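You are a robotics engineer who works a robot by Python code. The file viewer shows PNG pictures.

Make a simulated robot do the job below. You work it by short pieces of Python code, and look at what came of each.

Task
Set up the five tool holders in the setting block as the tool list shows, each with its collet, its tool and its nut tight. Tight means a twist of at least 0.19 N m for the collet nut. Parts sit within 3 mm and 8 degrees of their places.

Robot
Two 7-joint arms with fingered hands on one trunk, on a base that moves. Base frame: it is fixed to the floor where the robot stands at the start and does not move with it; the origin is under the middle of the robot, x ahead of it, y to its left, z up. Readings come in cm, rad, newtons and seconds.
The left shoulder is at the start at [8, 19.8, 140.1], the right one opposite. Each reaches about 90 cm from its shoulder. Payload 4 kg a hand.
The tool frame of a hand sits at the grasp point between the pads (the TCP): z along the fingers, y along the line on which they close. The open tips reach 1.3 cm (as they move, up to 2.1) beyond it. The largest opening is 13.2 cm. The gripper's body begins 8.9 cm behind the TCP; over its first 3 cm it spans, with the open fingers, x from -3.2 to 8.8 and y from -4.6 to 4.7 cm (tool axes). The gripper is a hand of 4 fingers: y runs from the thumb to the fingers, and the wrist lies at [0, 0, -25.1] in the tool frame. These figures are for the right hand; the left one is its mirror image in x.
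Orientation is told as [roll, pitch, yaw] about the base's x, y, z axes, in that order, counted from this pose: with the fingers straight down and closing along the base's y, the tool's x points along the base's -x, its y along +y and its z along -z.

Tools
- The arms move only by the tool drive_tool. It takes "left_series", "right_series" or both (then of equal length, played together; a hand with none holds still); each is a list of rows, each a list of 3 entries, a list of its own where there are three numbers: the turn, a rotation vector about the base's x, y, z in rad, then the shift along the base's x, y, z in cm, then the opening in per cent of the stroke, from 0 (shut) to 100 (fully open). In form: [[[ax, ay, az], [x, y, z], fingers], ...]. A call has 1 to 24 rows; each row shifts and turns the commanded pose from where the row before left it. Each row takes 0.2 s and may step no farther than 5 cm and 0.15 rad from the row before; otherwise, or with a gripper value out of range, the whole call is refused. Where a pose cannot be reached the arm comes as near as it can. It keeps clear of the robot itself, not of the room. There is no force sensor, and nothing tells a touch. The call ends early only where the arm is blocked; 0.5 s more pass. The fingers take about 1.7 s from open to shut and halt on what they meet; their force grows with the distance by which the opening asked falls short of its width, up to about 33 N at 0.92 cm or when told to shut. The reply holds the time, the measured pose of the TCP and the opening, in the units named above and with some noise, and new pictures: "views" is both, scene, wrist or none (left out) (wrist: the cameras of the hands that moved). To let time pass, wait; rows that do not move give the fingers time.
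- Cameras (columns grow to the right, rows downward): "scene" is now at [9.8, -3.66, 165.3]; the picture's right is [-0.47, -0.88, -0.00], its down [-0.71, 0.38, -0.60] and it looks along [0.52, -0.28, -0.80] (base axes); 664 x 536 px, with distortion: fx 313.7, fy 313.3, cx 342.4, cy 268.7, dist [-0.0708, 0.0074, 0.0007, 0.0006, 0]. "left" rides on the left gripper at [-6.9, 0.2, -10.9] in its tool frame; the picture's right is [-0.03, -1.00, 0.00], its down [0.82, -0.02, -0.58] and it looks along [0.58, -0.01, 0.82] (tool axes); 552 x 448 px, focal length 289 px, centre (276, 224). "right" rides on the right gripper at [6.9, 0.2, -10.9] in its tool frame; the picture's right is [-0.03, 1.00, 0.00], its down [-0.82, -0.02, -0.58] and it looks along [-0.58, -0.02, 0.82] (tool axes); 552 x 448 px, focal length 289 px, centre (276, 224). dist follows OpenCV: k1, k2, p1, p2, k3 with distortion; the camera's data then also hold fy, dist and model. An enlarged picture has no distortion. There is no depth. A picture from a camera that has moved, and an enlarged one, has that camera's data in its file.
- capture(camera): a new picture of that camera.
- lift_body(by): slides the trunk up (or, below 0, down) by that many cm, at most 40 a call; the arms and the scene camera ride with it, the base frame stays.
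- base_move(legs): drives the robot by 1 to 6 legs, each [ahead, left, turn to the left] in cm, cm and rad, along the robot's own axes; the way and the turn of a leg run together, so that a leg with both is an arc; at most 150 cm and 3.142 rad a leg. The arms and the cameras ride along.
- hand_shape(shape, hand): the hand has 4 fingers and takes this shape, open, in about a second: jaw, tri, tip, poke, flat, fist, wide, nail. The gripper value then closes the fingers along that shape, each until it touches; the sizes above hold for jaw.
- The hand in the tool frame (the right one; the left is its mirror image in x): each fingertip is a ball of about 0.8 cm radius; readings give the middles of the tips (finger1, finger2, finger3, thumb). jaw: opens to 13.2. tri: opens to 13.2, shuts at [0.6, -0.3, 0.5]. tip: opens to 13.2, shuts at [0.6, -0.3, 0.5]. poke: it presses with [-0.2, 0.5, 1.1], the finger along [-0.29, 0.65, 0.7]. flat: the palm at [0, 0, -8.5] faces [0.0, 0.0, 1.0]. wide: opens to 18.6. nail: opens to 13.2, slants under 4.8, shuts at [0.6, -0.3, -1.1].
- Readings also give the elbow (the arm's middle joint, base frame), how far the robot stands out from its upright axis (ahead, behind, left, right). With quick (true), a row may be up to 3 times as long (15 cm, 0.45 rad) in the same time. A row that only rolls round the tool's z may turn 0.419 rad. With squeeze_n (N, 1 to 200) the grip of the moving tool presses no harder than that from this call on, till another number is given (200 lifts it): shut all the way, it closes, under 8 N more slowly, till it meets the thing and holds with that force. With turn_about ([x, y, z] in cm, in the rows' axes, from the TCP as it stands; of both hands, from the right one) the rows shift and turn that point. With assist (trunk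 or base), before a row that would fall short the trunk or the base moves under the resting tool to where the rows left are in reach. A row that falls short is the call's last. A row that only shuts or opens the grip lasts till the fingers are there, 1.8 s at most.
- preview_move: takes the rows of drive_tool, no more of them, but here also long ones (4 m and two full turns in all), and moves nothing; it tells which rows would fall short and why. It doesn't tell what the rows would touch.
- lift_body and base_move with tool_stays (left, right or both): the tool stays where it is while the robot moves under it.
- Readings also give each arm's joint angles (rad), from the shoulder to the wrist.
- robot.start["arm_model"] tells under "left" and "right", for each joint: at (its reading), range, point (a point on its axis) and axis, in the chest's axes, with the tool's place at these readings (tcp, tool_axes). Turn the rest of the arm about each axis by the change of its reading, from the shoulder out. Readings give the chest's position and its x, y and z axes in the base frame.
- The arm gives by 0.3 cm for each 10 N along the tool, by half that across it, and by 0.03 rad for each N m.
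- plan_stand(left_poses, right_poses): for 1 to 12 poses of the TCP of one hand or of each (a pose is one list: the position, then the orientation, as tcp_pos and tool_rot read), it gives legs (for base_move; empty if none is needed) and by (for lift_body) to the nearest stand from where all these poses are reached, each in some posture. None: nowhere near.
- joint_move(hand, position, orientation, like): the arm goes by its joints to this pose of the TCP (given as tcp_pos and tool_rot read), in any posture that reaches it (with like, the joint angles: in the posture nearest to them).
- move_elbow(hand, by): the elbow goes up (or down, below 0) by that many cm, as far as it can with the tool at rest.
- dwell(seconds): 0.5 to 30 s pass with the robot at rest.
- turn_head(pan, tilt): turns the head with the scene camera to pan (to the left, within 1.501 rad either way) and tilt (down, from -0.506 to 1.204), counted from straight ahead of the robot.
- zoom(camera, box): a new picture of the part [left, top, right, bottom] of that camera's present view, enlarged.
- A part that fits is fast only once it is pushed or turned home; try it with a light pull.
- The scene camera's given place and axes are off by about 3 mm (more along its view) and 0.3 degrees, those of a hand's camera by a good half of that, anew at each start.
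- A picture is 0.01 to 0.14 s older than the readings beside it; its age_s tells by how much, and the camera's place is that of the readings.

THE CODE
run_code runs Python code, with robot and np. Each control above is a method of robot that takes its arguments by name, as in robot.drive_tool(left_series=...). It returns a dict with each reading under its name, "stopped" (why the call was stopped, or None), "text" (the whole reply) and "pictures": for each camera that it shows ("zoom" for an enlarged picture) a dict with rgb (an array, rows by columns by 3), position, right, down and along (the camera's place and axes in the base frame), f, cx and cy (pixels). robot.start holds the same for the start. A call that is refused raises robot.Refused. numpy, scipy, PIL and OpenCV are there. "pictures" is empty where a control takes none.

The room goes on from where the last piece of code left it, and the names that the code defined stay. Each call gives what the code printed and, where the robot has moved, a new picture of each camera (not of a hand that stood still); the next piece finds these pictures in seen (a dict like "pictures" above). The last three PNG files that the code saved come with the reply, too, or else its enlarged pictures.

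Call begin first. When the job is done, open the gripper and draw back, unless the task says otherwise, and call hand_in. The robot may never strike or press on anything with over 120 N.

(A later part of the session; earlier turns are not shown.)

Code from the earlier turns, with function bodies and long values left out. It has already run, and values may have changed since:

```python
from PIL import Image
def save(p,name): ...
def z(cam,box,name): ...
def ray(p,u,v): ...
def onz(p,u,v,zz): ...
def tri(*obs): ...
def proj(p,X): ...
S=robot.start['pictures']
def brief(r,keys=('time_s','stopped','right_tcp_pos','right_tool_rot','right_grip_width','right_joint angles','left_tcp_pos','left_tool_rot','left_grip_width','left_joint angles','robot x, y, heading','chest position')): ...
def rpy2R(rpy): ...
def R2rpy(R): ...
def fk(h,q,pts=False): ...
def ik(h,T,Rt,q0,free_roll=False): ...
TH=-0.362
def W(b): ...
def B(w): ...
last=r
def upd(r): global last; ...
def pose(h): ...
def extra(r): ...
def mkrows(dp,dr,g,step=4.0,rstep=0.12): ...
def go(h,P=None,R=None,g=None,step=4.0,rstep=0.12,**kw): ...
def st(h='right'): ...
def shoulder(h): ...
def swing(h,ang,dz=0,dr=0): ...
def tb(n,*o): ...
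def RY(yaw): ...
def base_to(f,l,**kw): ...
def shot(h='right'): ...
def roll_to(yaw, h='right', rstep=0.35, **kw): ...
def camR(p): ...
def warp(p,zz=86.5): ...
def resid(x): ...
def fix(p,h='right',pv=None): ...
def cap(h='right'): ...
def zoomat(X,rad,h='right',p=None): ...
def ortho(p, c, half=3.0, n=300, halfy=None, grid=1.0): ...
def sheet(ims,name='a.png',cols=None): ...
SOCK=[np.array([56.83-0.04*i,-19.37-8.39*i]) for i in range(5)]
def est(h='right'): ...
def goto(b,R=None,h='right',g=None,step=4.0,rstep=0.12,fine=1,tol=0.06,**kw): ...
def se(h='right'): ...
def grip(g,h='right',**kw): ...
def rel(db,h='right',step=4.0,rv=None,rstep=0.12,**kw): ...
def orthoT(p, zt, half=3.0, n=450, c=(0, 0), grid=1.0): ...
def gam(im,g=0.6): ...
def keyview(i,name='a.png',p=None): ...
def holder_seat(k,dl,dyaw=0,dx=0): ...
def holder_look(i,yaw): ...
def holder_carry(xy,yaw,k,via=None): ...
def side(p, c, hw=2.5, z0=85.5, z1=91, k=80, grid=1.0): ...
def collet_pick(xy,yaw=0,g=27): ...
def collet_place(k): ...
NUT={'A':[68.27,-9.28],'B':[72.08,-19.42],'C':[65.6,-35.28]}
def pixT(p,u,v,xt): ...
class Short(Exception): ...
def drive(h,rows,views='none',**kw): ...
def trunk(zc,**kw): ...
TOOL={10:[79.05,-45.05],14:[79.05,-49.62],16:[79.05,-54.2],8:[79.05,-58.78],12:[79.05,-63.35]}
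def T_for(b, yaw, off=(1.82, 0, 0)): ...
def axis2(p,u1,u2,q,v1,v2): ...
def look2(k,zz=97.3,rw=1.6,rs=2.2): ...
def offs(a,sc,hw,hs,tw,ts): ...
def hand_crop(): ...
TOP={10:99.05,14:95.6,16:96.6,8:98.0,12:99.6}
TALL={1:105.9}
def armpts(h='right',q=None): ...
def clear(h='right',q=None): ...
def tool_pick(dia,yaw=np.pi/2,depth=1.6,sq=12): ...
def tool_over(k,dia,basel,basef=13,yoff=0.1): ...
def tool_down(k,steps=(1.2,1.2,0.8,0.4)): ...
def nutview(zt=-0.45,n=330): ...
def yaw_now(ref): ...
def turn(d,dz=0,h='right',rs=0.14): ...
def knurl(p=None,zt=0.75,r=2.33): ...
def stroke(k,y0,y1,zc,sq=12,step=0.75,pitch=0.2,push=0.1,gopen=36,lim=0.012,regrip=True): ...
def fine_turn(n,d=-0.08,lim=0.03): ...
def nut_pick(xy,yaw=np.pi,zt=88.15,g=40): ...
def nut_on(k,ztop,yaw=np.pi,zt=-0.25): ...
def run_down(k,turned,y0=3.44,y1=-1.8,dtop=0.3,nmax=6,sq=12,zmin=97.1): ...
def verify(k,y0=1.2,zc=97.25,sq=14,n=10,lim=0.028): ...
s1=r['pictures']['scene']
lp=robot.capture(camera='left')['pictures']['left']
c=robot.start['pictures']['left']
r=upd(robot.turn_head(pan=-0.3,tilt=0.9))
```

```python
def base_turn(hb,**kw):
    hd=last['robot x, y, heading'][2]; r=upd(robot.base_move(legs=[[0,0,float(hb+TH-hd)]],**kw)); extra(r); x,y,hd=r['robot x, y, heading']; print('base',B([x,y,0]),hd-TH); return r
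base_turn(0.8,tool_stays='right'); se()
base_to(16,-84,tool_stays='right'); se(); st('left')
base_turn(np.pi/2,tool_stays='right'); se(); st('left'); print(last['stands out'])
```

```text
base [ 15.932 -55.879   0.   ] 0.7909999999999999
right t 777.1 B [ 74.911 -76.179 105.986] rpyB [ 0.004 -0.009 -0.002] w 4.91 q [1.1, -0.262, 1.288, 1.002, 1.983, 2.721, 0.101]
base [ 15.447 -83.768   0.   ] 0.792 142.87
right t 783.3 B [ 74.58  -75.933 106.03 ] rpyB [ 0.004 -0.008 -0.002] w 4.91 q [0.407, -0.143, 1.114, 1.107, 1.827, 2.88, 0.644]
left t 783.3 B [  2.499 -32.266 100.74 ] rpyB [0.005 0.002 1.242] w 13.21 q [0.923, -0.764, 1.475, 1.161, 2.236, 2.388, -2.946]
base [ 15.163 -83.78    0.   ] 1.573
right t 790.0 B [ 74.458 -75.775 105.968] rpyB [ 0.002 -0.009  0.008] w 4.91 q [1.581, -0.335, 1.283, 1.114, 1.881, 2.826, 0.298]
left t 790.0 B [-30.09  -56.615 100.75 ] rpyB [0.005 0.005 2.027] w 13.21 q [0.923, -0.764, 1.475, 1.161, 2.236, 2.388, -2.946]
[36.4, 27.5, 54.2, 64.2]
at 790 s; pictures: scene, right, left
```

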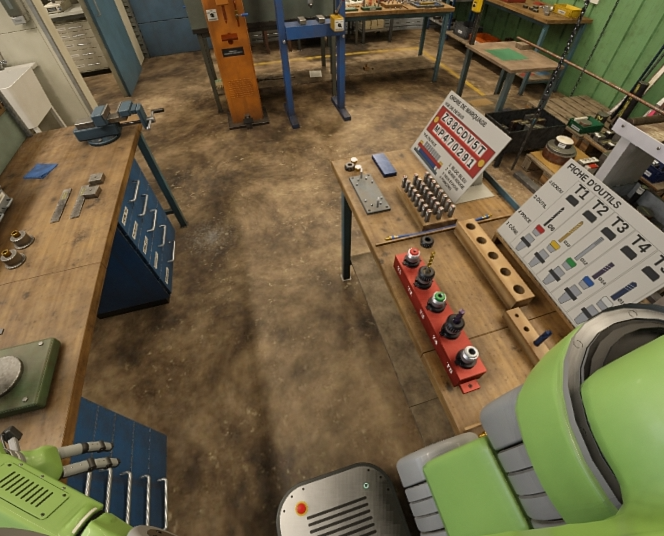

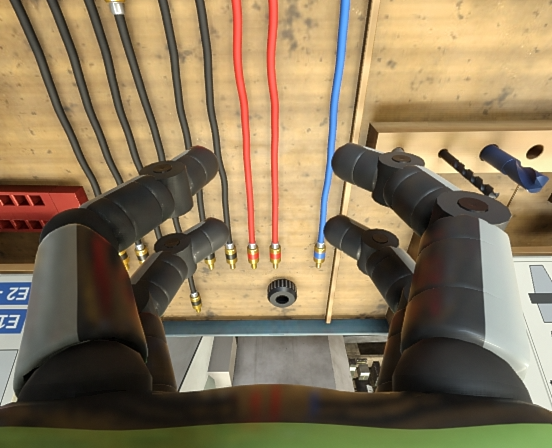

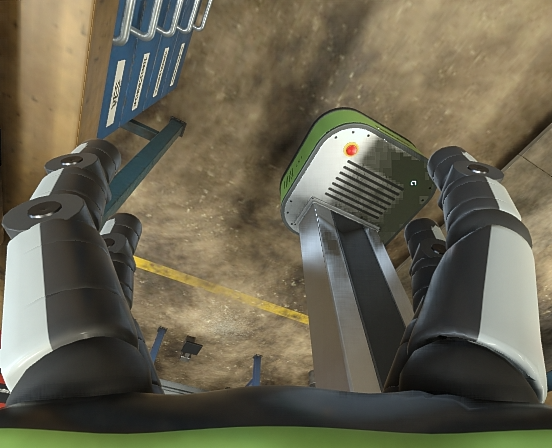

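```python
base_to(25.5,-84); se()
trunk(136); se(); st('left')
goto([96,-76,98],RY(0),fine=0,g=40); f1=se()
q=zoomat(W([103.3,-76,87.5]),7,p=f1); sheet([ortho(q,[103.3,-76,88.4],6,480)])
print(robot.preview_move(right_series=[[[0,0,0],list(map(float,W([7.3,0,-4]))),40],[[0,0,0],[0,0,-6],40]])['text'])
```

```text
base [ 26.122 -83.918   0.   ] 1.573 142.69
right t 791.9 B [ 85.207 -76.042 105.917] rpyB [ 0.001 -0.007  0.006] w 4.91 q [1.58, -0.335, 1.283, 1.114, 1.881, 2.826, 0.298]
chest 136.35 [-77.1, 6.9]
right t 793.2 B [ 85.005 -75.845  99.407] rpyB [ 0.001 -0.009  0.006] w 4.91 q [1.578, -0.328, 1.26, 1.127, 1.887, 2.819, 0.305]
left t 793.2 B [-19.566 -56.79   94.18 ] rpyB [0.008 0.001 2.026] w 13.21 q [0.923, -0.752, 1.45, 1.176, 2.232, 2.393, -2.95]
right t 794.4 B [ 95.916 -76.121  97.728] rpyB [-0.001  0.003 -0.003] w 5.38 q [1.583, 0.237, 0.824, 0.88, 2.133, 2.532, 0.557]
every row is in reach
right fingertips at the last pose, as now bent (base frame): [[69.0, -103.9, 87.5], [72.4, -105.2, 87.5], [69.9, -111.5, 87.5], [66.5, -110.3, 87.5]]
at 794 s; pictures: scene, right, left, a.png
```

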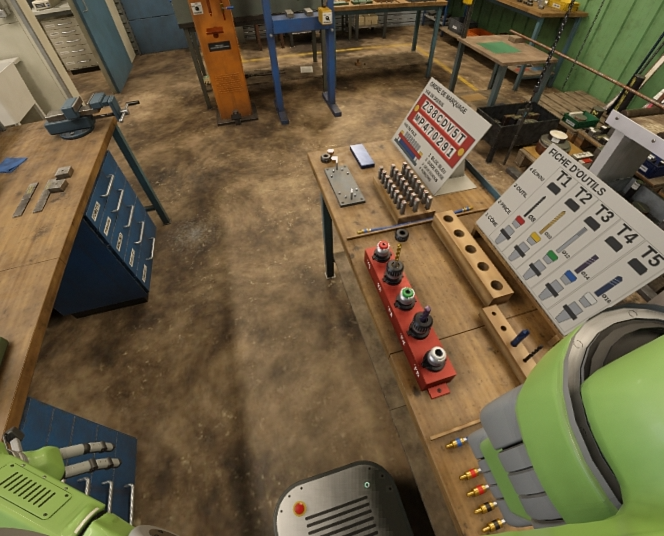

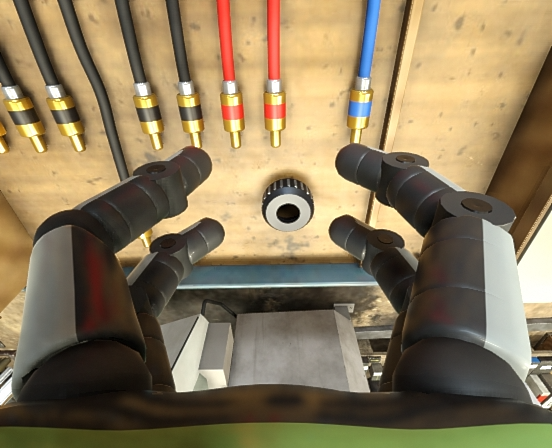

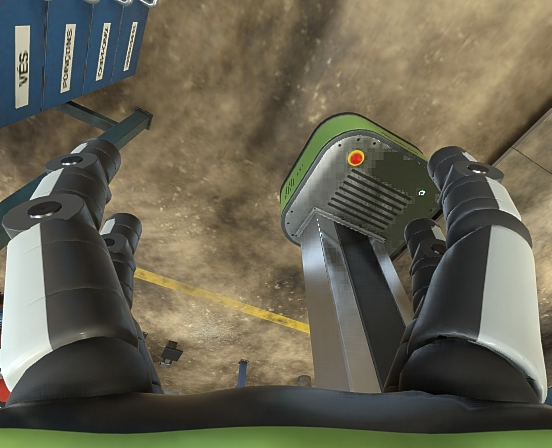

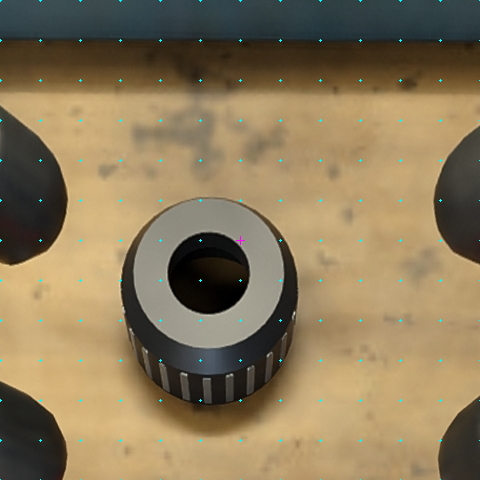

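```python
ims=nut_pick([102.45,-75.2],yaw=0,zt=88.0)
rel([0,0,8],step=2); goto([85,-76,99.5],RY(0),fine=0,step=3); ims.append(nutview(-0.4)); sheet(ims)
```

```text
({2: 50.6, 4: 36.7}, array([ 71.7, -75.8, 118.2]))
right t 798.5 B [102.43  -75.143  91.438] rpyB [0.002 0.001 0.006] w 5.38 q [1.566, 0.632, 0.339, 0.726, 2.429, 2.094, 0.862]
({2: 50.5, 4: 36.5}, array([ 71.6, -75.8, 116.6]))
right t 800.0 B [102.544 -75.166  87.934] rpyB [-0.001  0.005 -0.003] w 5.38 q [1.564, 0.686, 0.227, 0.677, 2.51, 1.944, 0.953]
({2: 50.6, 4: 36.6}, array([ 71.9, -75.7, 116.2]))
right t 803.4 B [102.529 -75.233  90.257] rpyB [-0.     0.004 -0.002] w 2.85 q [1.566, 0.656, 0.295, 0.709, 2.457, 2.04, 0.899]
[[1.84, 2.04, 0.36], [-1.82, 2.16, 0.44], [-1.75, -2.24, 0.52], [1.9, -2.1, 0.44]]
at 807 s; pictures: scene, right, a.png
```

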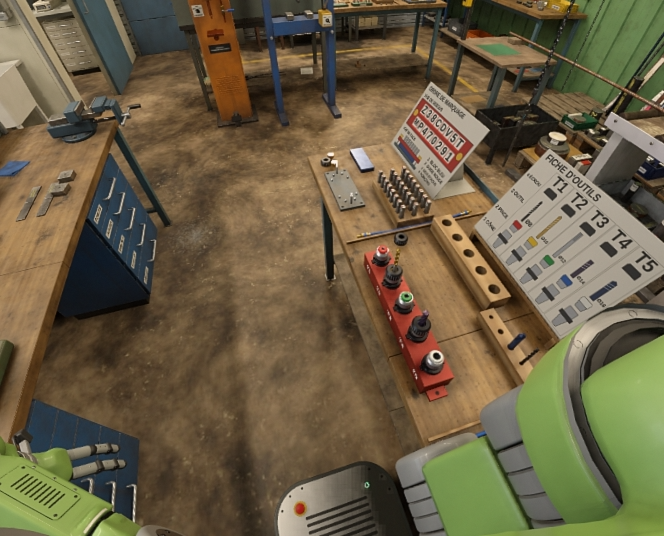

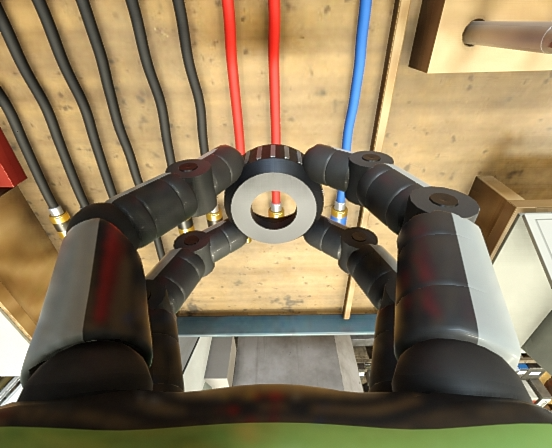

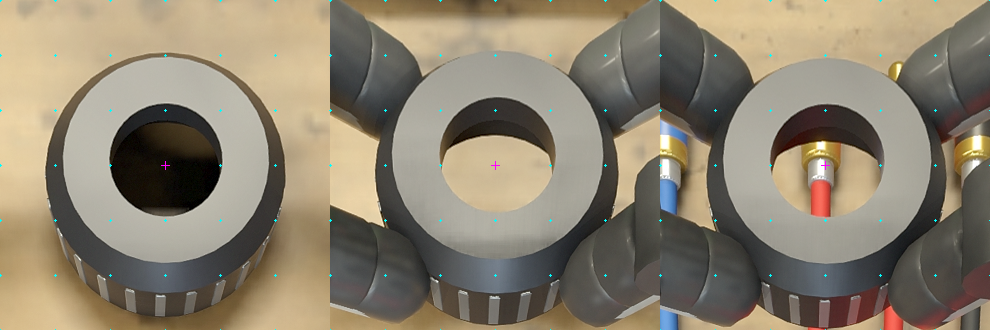

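```python
trunk(143); se()
base_to(16,-84); se()
base_turn(0.8,tool_stays='right')
base_to(16,-56,tool_stays='right'); st('left')
base_turn(0,tool_stays='right'); se(); st('left')
goto([71,-76,106],RY(0),fine=0)
base_to(13,-36); se(); st('left')
```

```text
chest 143.02 [-84.0, 0.0]
right t 807.7 B [ 84.885 -76.084 104.146] rpyB [-0.001  0.004 -0.002] w 2.81 q [1.58, -0.344, 1.258, 1.093, 1.998, 2.693, 0.426]
base [ 16.488 -84.23    0.   ] 1.573 142.91
right t 809.6 B [ 74.659 -76.048 104.386] rpyB [ 0.005 -0.007 -0.003] w 2.84 q [1.583, -0.344, 1.25, 1.107, 2.011, 2.688, 0.431]
base [ 16.104 -84.204   0.   ] 0.8
base [ 15.964 -55.963   0.   ] 0.808 143.0
left t 823.0 B [ 2.564 -4.653 98.64 ] rpyB [0.006 0.002 1.255] w 13.21 q [0.922, -0.698, 1.328, 1.227, 2.255, 2.36, -2.925]
base [ 16.071 -55.965   0.   ] -0.01200000000000001
right t 830.8 B [ 74.906 -76.704 104.094] rpyB [ 0.002 -0.004 -0.02 ] w 2.84 q [0.005, 0.293, 0.738, 0.922, 2.129, 2.539, 0.557]
left t 830.8 B [ 44.285 -10.743  98.61 ] rpyB [0.003 0.003 0.437] w 13.21 q [0.925, -0.702, 1.33, 1.229, 2.257, 2.36, -2.927]
base [ 12.633 -36.748   0.   ] -0.014000000000000012 143.3
right t 834.7 B [ 67.837 -56.174 106.014] rpyB [ 0.001 -0.002 -0.002] w 2.74 q [-0.009, 0.059, 1.014, 0.934, 2.019, 2.67, 0.447]
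left t 834.7 B [41.285  8.897 98.46 ] rpyB [0.003 0.003 0.437] w 13.21 q [0.923, -0.696, 1.316, 1.23, 2.264, 2.347, -2.918]
at 835 s; pictures: scene, right, left
```

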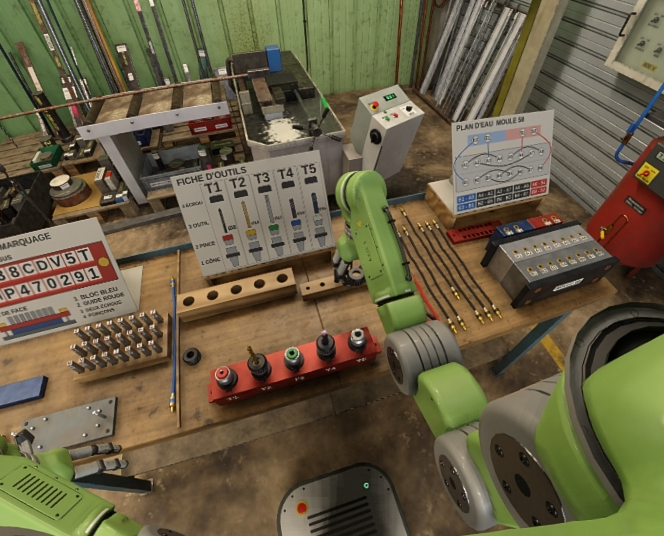

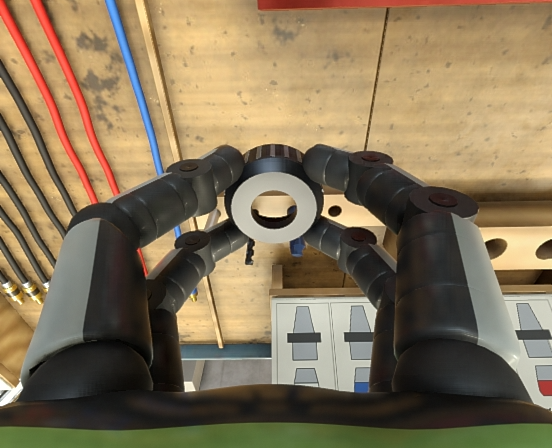

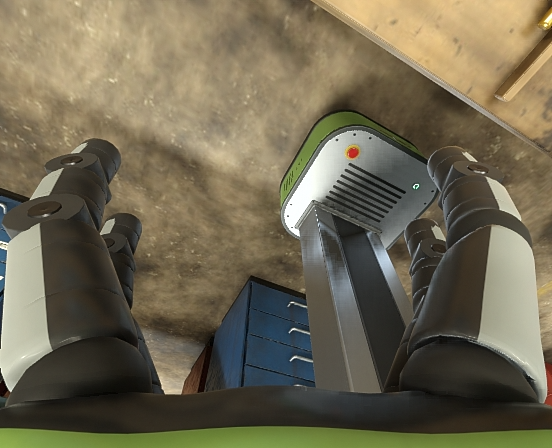

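```python
def nut_put(xy,zt,yaw=np.pi):
    goto([*xy,97],RY(yaw),fine=0,step=3); print(clear())
    goto([*xy,zt+0.8],RY(yaw),step=2); print(clear()); rel([0,0,-0.85],step=0.3); se()
    grip(40); rel([0,0,4],step=1.5); p=se()
    q=zoomat(W([*xy,87.5]),3.5,p=p); return gam(ortho(q,[*xy,88.4],3,330),.7)
goto([68,-45,106],RY(1.6),fine=0); goto([68,-37,106],RY(np.pi),fine=0)
NUT['F']=[68,-37]
a=nut_put(NUT['F'],87.95); Image.fromarray(a).save('b.png')
rel([0,0,12],step=3)
goto([74,-46,104],RY(np.pi/2),fine=0,g=24)
def tool_pick(dia,yaw=np.pi/2,depth=1.6,sq=12,yo=0.1):
    xy=TOOL[dia]; g=int((dia/10+1.6)/13.2*100)
    goto(T_for([*xy,TOP[dia]+3.5],yaw,(1.82,yo,0)),RY(yaw),g=g,step=3); p=se(); print(clear())
    a=zoomat(W([*xy,TOP[dia]-1]),3,p=p); a=orthoT(a,p['T'][2]-TOP[dia]+0.2,2,280,c=(1.82,yo),grid=.5)
    goto(T_for([*xy,TOP[dia]-depth+0.5],yaw,(1.82,yo,0)),RY(yaw),step=1.5); p=se(); b=hand_crop()
    grip(0,squeeze_n=sq); upd(robot.dwell(seconds=0.5)); c=hand_crop()
    rel([0,0,1.5],step=0.5); p=se(); print(last['right_fingertips']); d=hand_crop()
    sheet([a,b,c,d])
tool_pick(16,depth=1.9)
```

```text
({2: 21.0, 4: 20.8}, array([ 39.3, -48.6, 124.4]))
({2: 15.8, 4: 14.8}, array([ 40.3, -48.1, 121.8]))
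right t 846.5 B [ 68.117 -36.937  88.023] rpyB [ 0.001 -0.001  3.141] w 2.75 q [-0.401, 0.288, 0.742, 0.382, 2.627, 1.691, -1.696]
grip 5.29 [[1.81, 3.36, 0.53], [-1.74, 3.37, 0.42], [-1.8, -3.58, 0.48], [1.83, -3.34, 0.5]]
right t 848.9 B [ 67.862 -36.973  91.841] rpyB [0.    0.001 3.141] w 5.29 q [-0.401, 0.213, 0.918, 0.365, 2.578, 1.803, -1.745]
right t 855.3 B [ 79.155 -52.306 100.151] rpyB [-0.002 -0.005  1.571] w 3.08 q [-0.075, 0.665, 0.541, 0.417, 2.496, 1.979, -0.586]
({2: 33.4, 4: 26.1}, array([ 48.3, -54.4, 127.4]))
right t 857.0 B [ 79.092 -52.374  95.244] rpyB [-0.001  0.     1.572] w 3.08 q [-0.079, 0.738, 0.353, 0.405, 2.578, 1.805, -0.499]
grip 0.7 [[1.79, 1.5, 0.58], [-1.79, 0.91, 0.54], [-1.76, -0.49, 0.52], [1.92, -1.54, 0.52]]
right t 859.9 B [ 79.104 -52.348  96.777] rpyB [-0.002 -0.001  1.57 ] w 0.75 q [-0.079, 0.696, 0.426, 0.424, 2.548, 1.869, -0.529]
[[1.8, 1.36, 0.5], [-1.79, 0.71, 0.41], [-1.81, -0.38, 0.41], [1.83, -1.26, 0.48]]
at 860 s; pictures: scene, right, b.png, a.png
```

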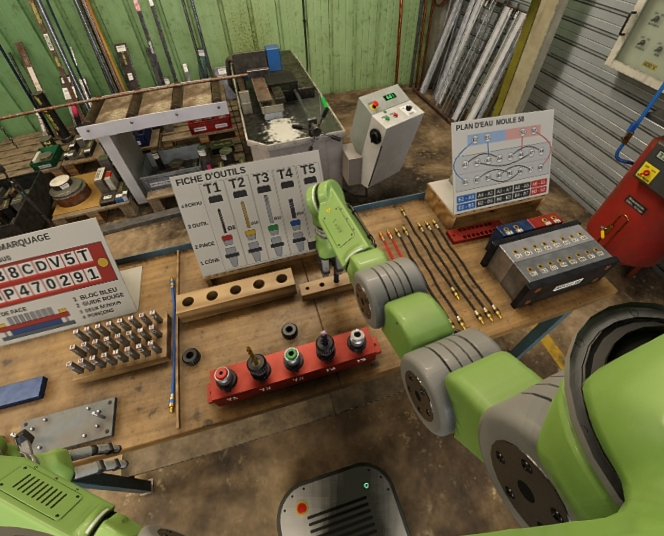

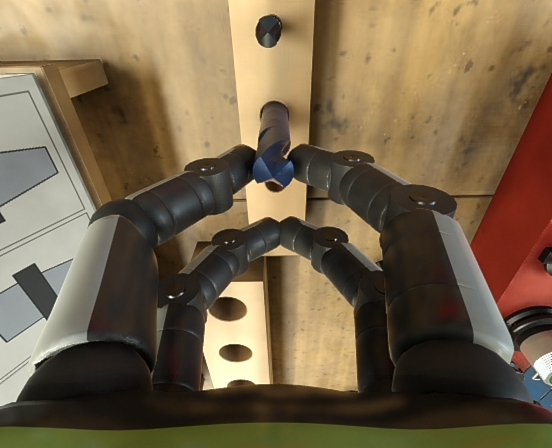

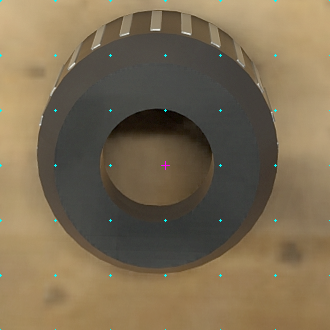

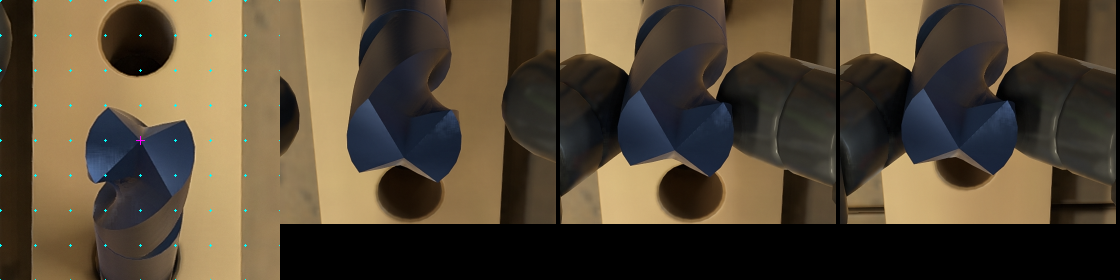

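```python
NUT['F']=[68.02,-36.87]
r=upd(robot.turn_head(pan=0,tilt=0.9))
a,sc=tool_over(4,16,-50,yoff=0.05); st('left')
```

```text
base [ 13.581 -49.445   0.   ] -0.01100000000000001 143.27
right t 871.6 B [ 56.798 -51.14  107.014] rpyB [ 0.002 -0.004  1.571] w 0.74 q [-0.483, -0.401, 1.517, 0.855, 2.094, 2.587, -0.579]
({2: 35.1, 4: 30.0}, array([ 30.3, -64.5, 123.6]))
left t 871.6 B [41.545 -4.242 98.51 ] rpyB [0.002 0.004 0.44 ] w 13.21 q [0.922, -0.695, 1.316, 1.229, 2.264, 2.347, -2.916]
at 872 s; pictures: scene, right, left, a.png
```

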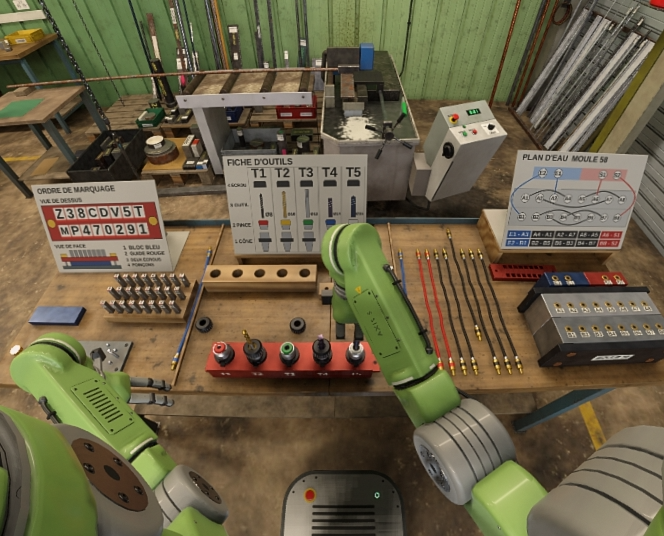

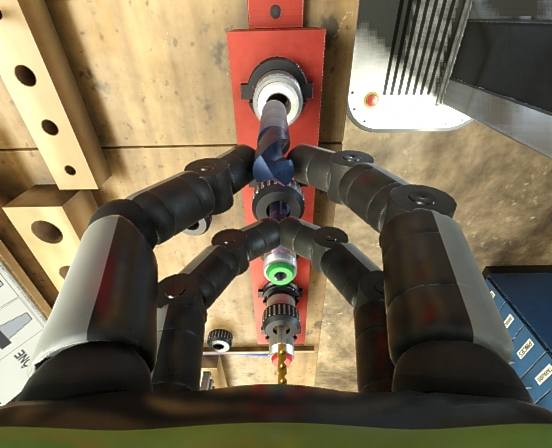

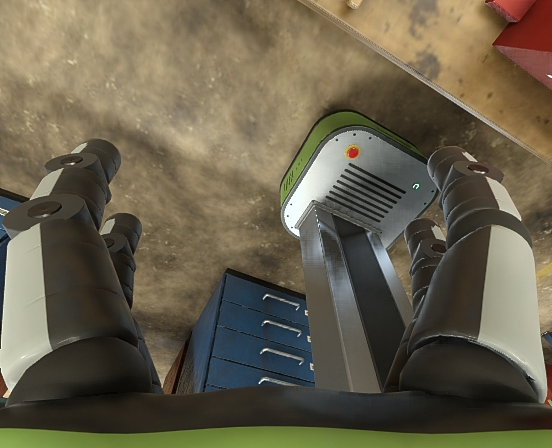

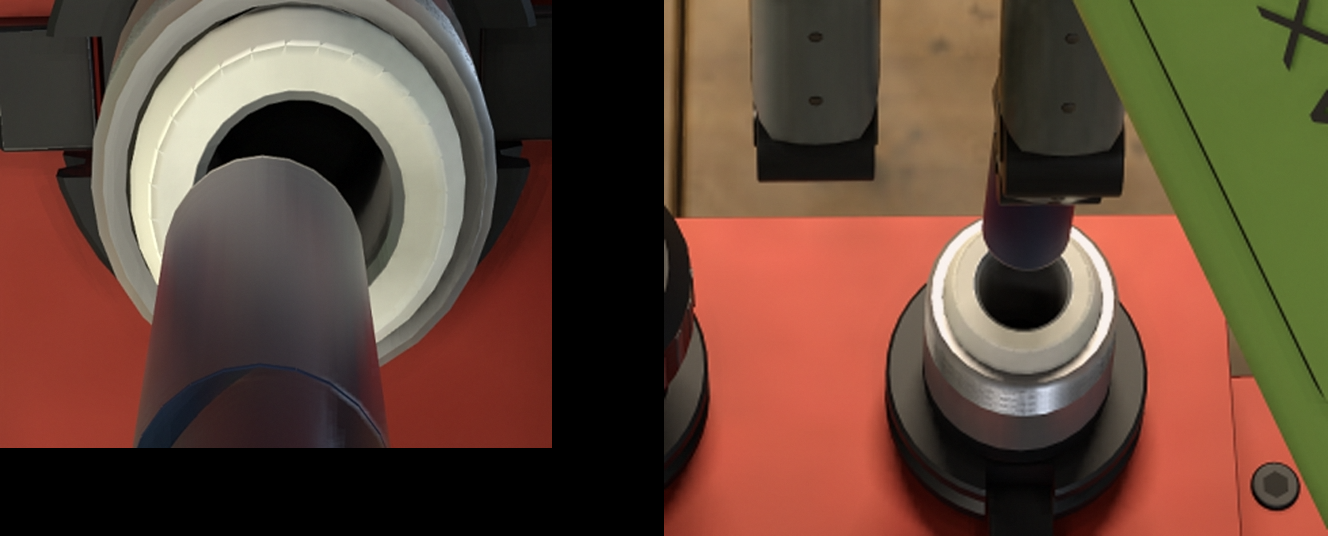

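```python
d=offs(a,sc,(298,197),(360,288),(265,254),(363,232))
rel([-d[0],-d[1],-(d[2]-0.4)],step=0.5); p=se()
a,sc=look2(4,rw=1.9)
```

```text
hole [ 56.48  -53.215  97.009] [0.102 0.102] tool-hole [ 0.272 -0.002  1.809] [0.104 0.104]
right t 872.5 B [ 56.553 -50.892 105.684] rpyB [ 0.002 -0.006  1.572] w 0.74 q [-0.487, -0.403, 1.466, 0.892, 2.124, 2.55, -0.546]
at 873 s; pictures: scene, right, a.png
```

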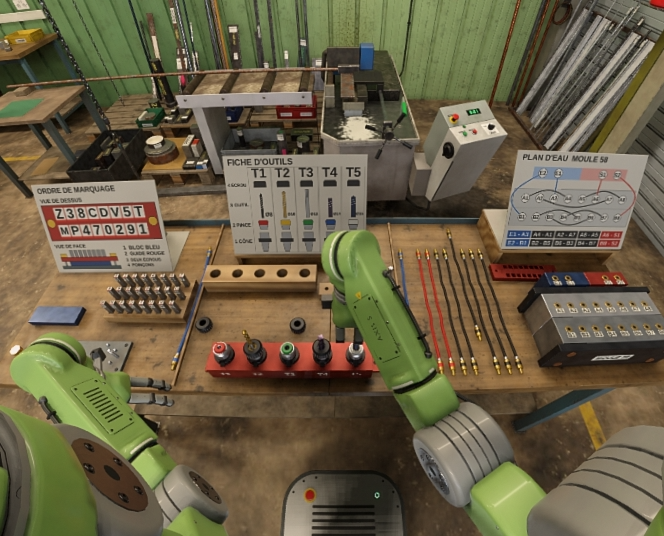

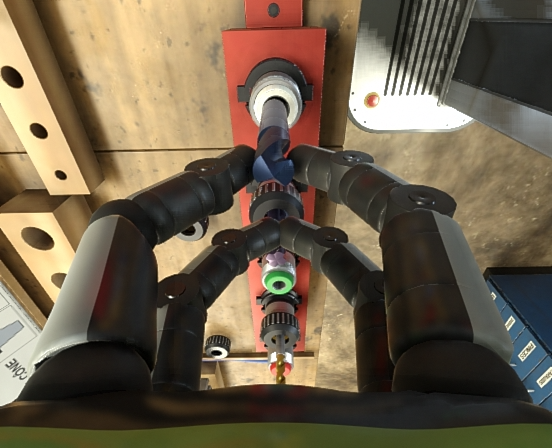

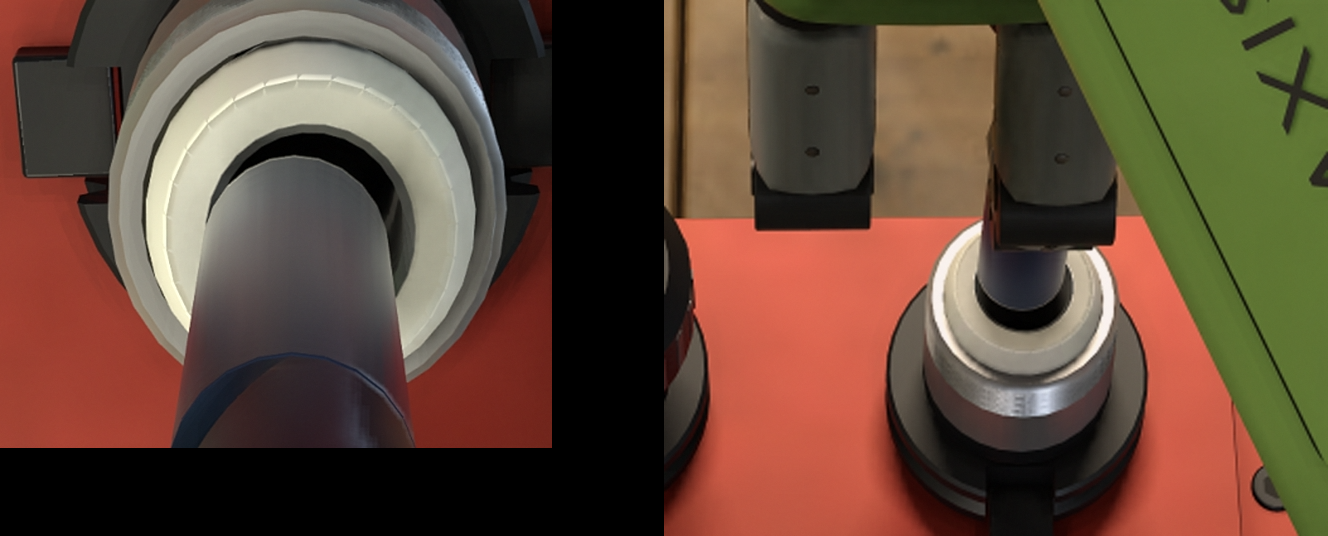

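```python
d=offs(a,sc,(310,232),(360,289),(297,252),(356,273))
rel([-d[0],-d[1]*0.7,-0.1],step=0.5); p=se()
a,sc=look2(4,rw=1.9)
```

```text
hole [ 56.333 -53.118  97.46 ] [0.18 0.18] tool-hole [0.118 0.068 0.413] [0.164 0.164]
right t 873.1 B [ 56.47  -51.015 105.61 ] rpyB [ 0.001 -0.005  1.572] w 0.74 q [-0.489, -0.41, 1.464, 0.899, 2.126, 2.548, -0.543]
at 873 s; pictures: scene, a.png
```

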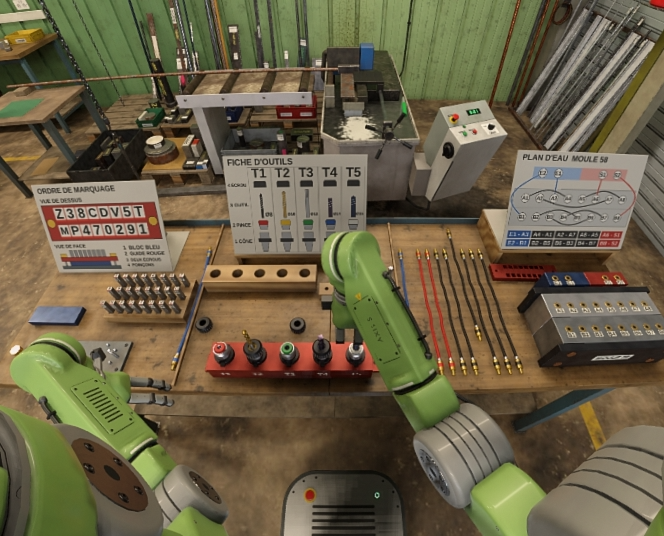

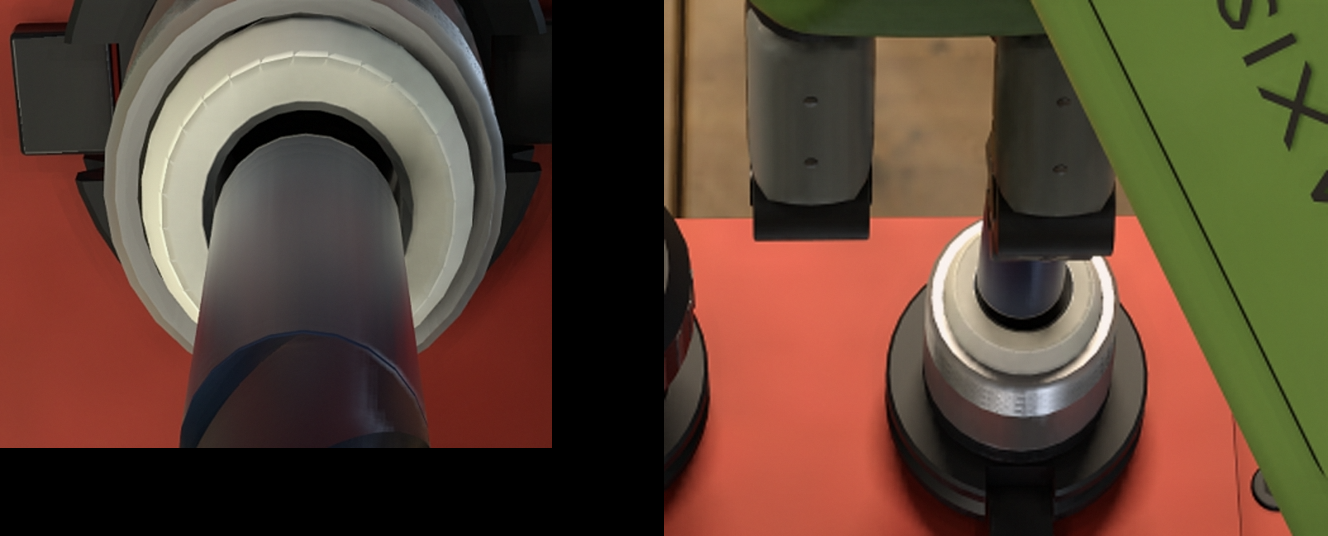

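```python
rel([0,-0.05,0])
tool_down(4,(1.0,1.3,1.0,0.35,0.35))
```

```text
1.0 [ 56.405 -51.059 104.562] lag -0.02
2.3 [ 56.528 -50.914 103.218] lag -0.06
3.3 [ 56.464 -51.011 102.231] lag -0.05
3.65 [ 56.405 -51.039 102.075] lag 0.15
4.0 [ 56.452 -51.12  101.859] lag 0.28
at 878 s; pictures: scene, right, b.png, a.png
```

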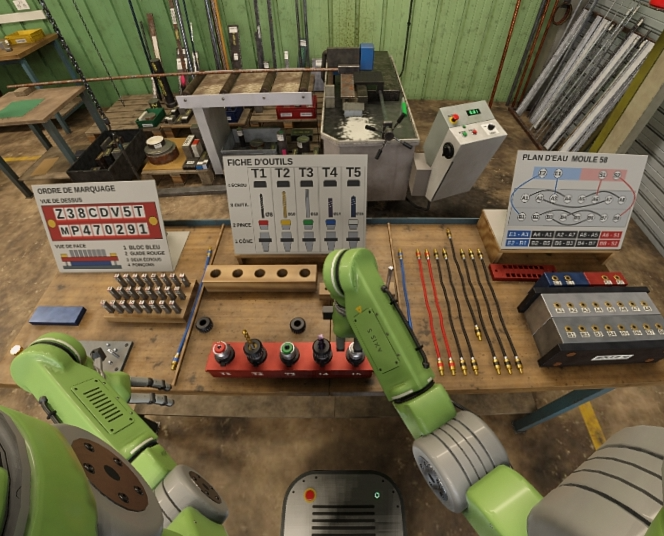

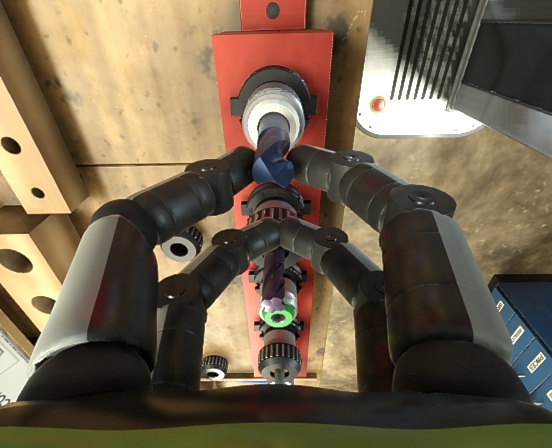

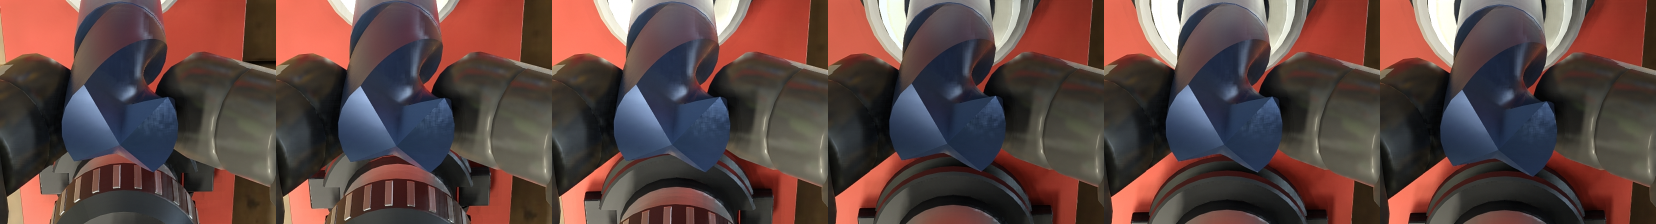

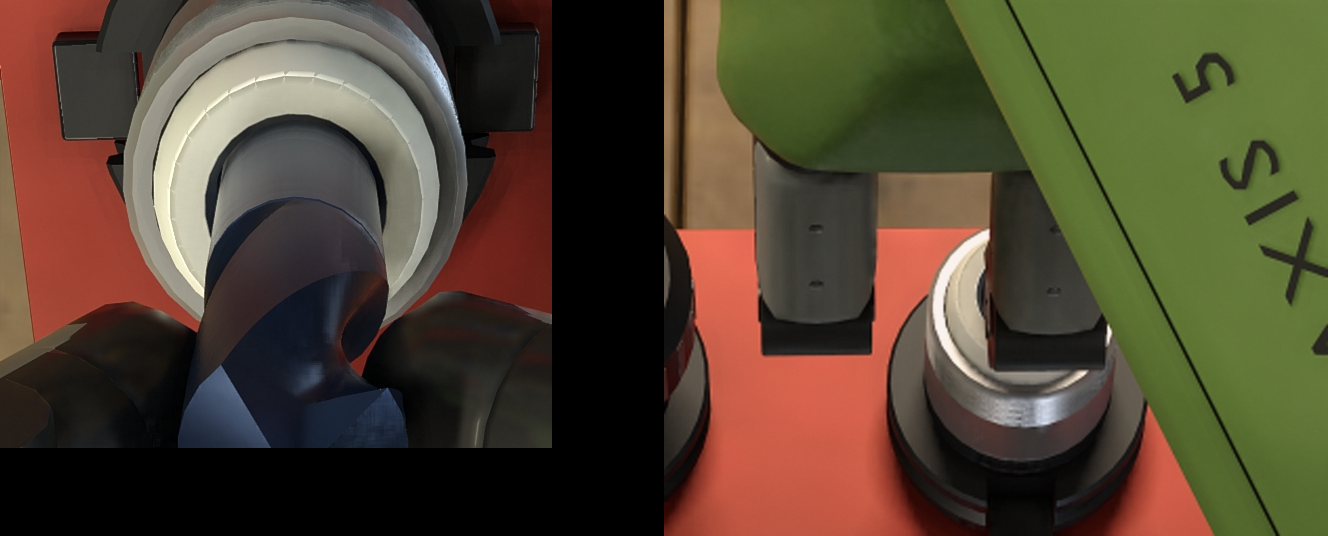

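```python
rel([0,0,0.3]); grip(24); rel([0,0,5],step=1.5); TALL[4]=103.4
goto([68,-50,107],RY(np.pi/2),fine=0,g=40); goto([*NUT['F'],107],RY(np.pi),fine=0)
ims=nut_pick(NUT['F'],zt=88.1)
rel([0,0,16.5],step=2.5); goto([67,SOCK[4][1],106.5],RY(np.pi),fine=0,step=3); ims.append(nutview(-0.3)); sheet(ims)
```

```text
grip 3.25 [[1.77, 2.29, 0.5], [-1.85, 2.38, 0.49], [-1.79, -2.3, 0.51], [1.78, -2.43, 0.54]]
({2: 21.6, 4: 21.3, 5: 22.1}, array([ 42.5, -54.3, 126.1]))
right t 889.0 B [ 67.993 -37.003  91.392] rpyB [-0.003  0.001 -3.135] w 5.27 q [-0.616, 0.648, 0.435, 0.339, 2.625, 1.7, -1.491]
({2: 17.8, 4: 17.3, 5: 18.9}, array([ 43.2, -53.8, 124.8]))
right t 890.5 B [ 67.893 -36.964  88.174] rpyB [0.   0.   3.14] w 5.27 q [-0.62, 0.789, 0.22, 0.279, 2.693, 1.532, -1.408]
({2: 15.9, 4: 15.2, 5: 17.7}, array([ 44.4, -53. , 125.3]))
right t 894.2 B [ 67.833 -36.89   90.578] rpyB [0.001 0.    3.141] w 2.84 q [-0.62, 0.677, 0.401, 0.304, 2.644, 1.651, -1.457]
[[1.76, 2.18, 0.46], [-1.8, 2.18, 0.5], [-1.79, -2.12, 0.49], [1.89, -2.08, 0.39]]
at 899 s; pictures: scene, right, a.png
```

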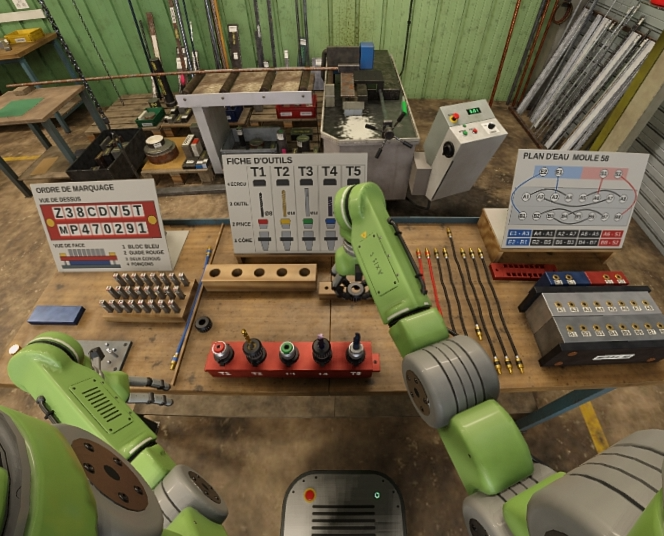

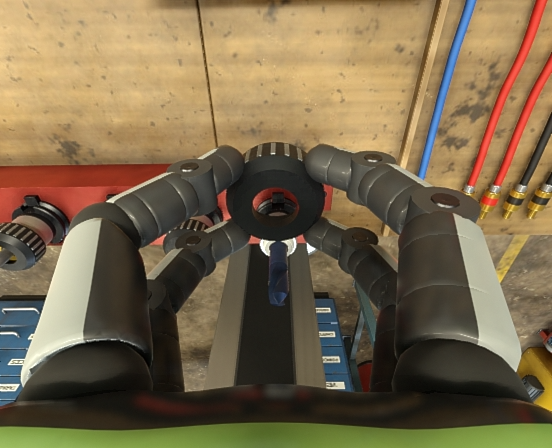

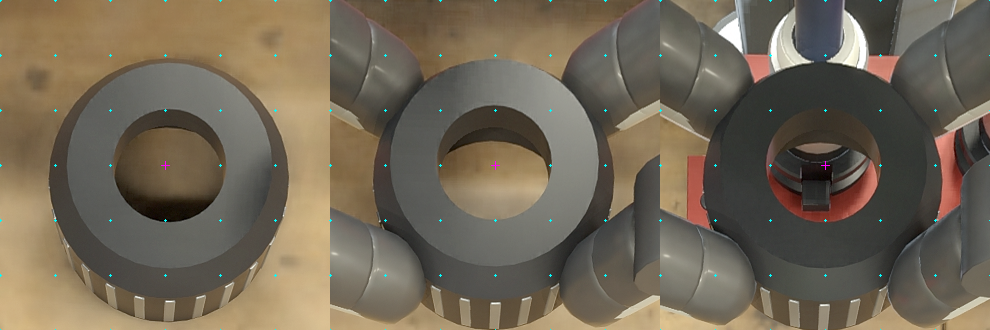

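```python
goto([*SOCK[4],106.3],RY(np.pi),step=3); p=se()
goto([*SOCK[4],103.7],RY(np.pi),step=0.8); p=se()
a=nutview(-0.3); sc=zoomat(W([*SOCK[4],103]),3.5,'scene'); sheet([a,sc['rgb']])
```

```text
right t 901.3 B [ 56.772 -52.745 106.224] rpyB [ 0.001 -0.008  3.138] w 2.73 q [-0.443, -0.461, 1.62, 0.803, 2.091, 2.59, -2.189]
right t 903.3 B [ 56.721 -52.842 103.647] rpyB [ 0.003 -0.002 -3.135] w 2.73 q [-0.447, -0.461, 1.508, 0.88, 2.157, 2.496, -2.126]
at 903 s; pictures: scene, right, a.png
```

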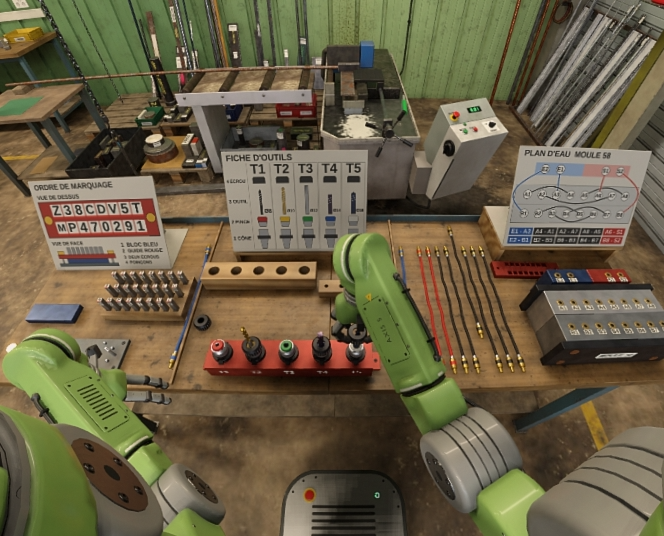

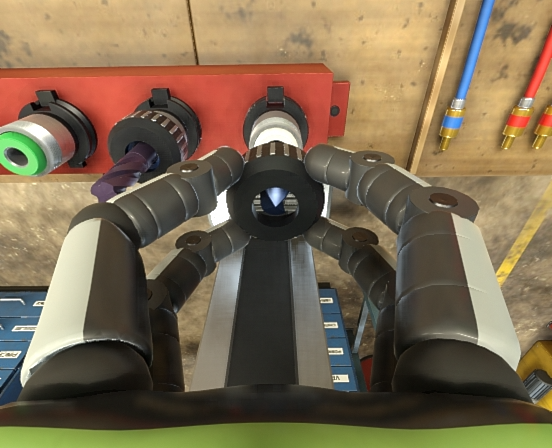

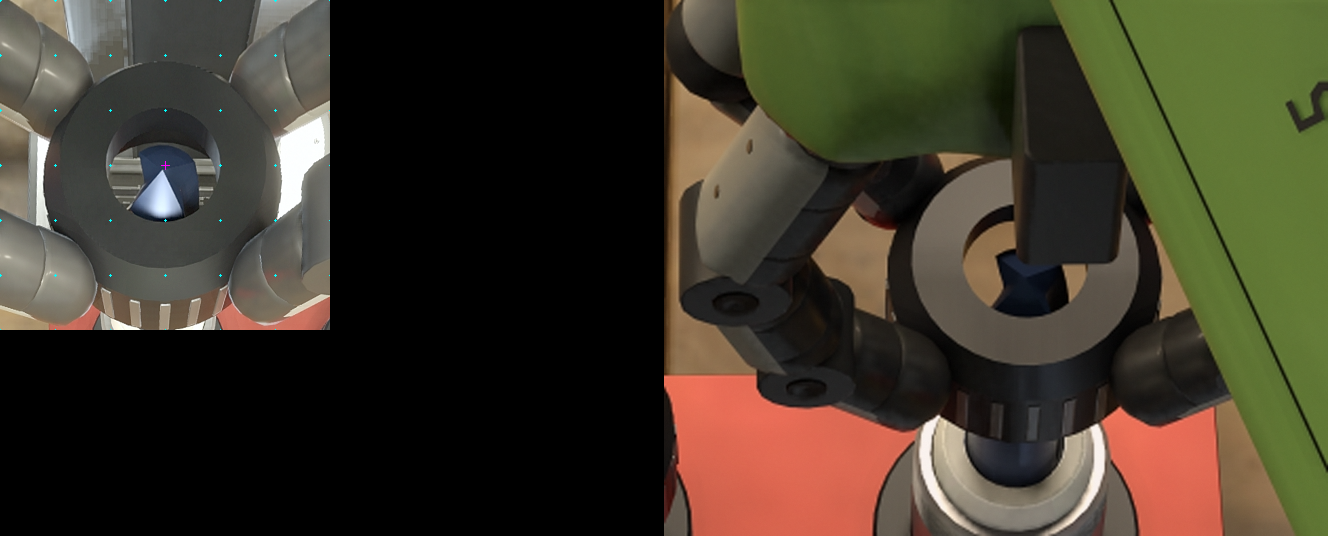

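```python
def nut_down(k,yaw=np.pi,zt=-0.3):
    ims=[]
    goto([*SOCK[k],99.0],RY(yaw),step=1.0); p=se(); ims.append(nutview(zt,240))
    rel([0,0,-0.4],step=0.2)
    t0,_,_=est(); tot=0
    for i in range(6):
        rel([0,0,-0.25],step=0.15); tot+=0.25; t,R,_=est(); lag=t[2]-(t0[2]-tot); print(round(tot,2),B(t),'lag',round(lag,2))
        if lag>0.25: break
    ims.append(nutview(zt,240)); return ims,t[2]
rel([-0.1,0,0]); rel([0,0,-1.5],step=0.4); i0=nutview(-0.3,240)
ims,zc=nut_down(4)
if 97.7<zc<98.25:
    tight,zc,im=stroke(4,None,-1.8,zc,pitch=0.15,regrip=False,lim=0.015); ims+=[im,nutview(-0.3,240)]
sheet([i0]+ims)
```

```text
right t 907.3 B [ 56.708 -52.838  98.932] rpyB [-0.003  0.003  3.139] w 2.7 q [-0.445, -0.431, 1.323, 0.955, 2.278, 2.335, -2.0]
0.25 [ 56.825 -52.978  98.362] lag 0.08
0.5 [ 56.76  -52.996  98.164] lag 0.13
0.75 [ 56.586 -52.972  98.045] lag 0.26
[(2.39, 0.007, -0.003, 98.06), (1.64, 0.001, -0.006, 97.88), (0.89, 0.002, -0.005, 97.97), (0.14, 0.006, 0.01, 97.91), (-0.61, 0.002, 0.018, 97.86), (-1.36, 0.009, 0.015, 97.84), (-1.8, 0.012, 0.014, 97.91)] 2.81
at 922 s; pictures: scene, right, a.png
```

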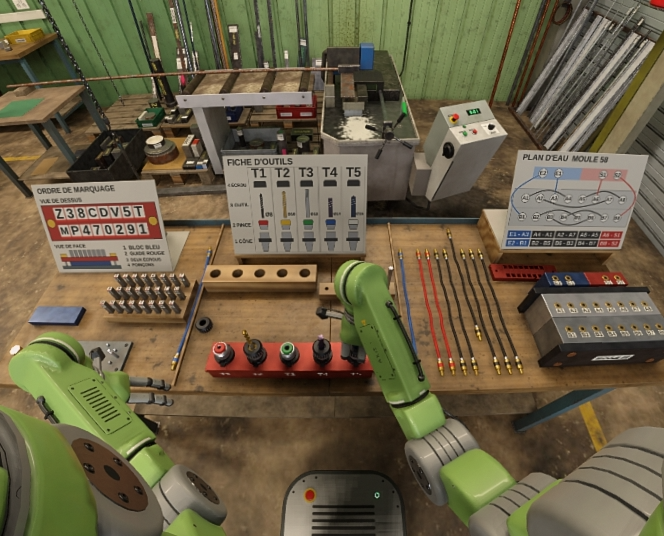

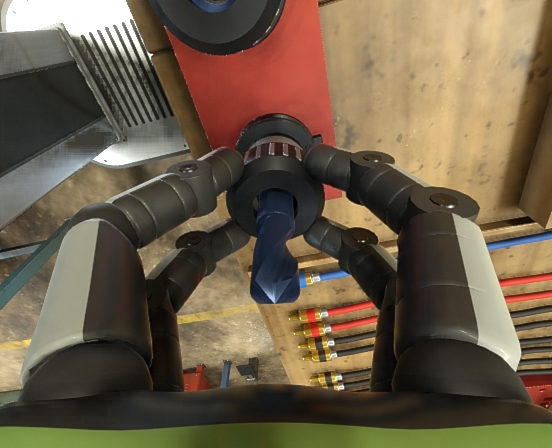

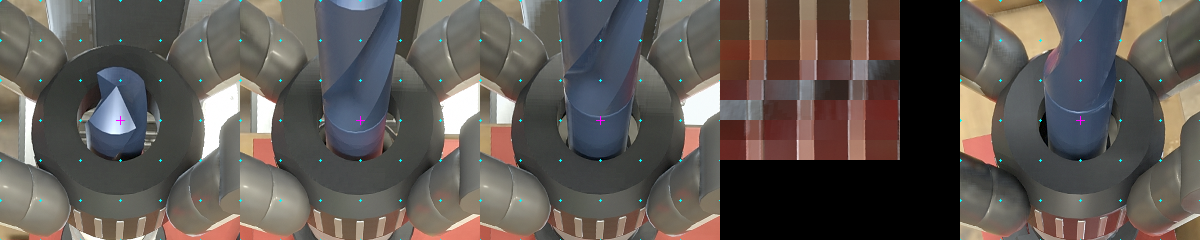

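```python
turned=run_down(4,4.94,dtop=0.4)
```

```text
grip 4.8 [[1.75, 3.23, 0.53], [-1.79, 3.21, 0.46], [-1.75, -3.24, 0.41], [1.9, -3.19, 0.56]]
[(2.68, 0.004, 0.009, 97.86), (1.93, 0.004, 0.024, 97.87), (1.18, 0.008, 0.038, 97.8), (0.43, 0.003, 0.059, 97.85), (-0.32, 0.008, 0.068, 97.82)] 2.85
turned 8.7
at 944 s; pictures: scene, right, a.png
```

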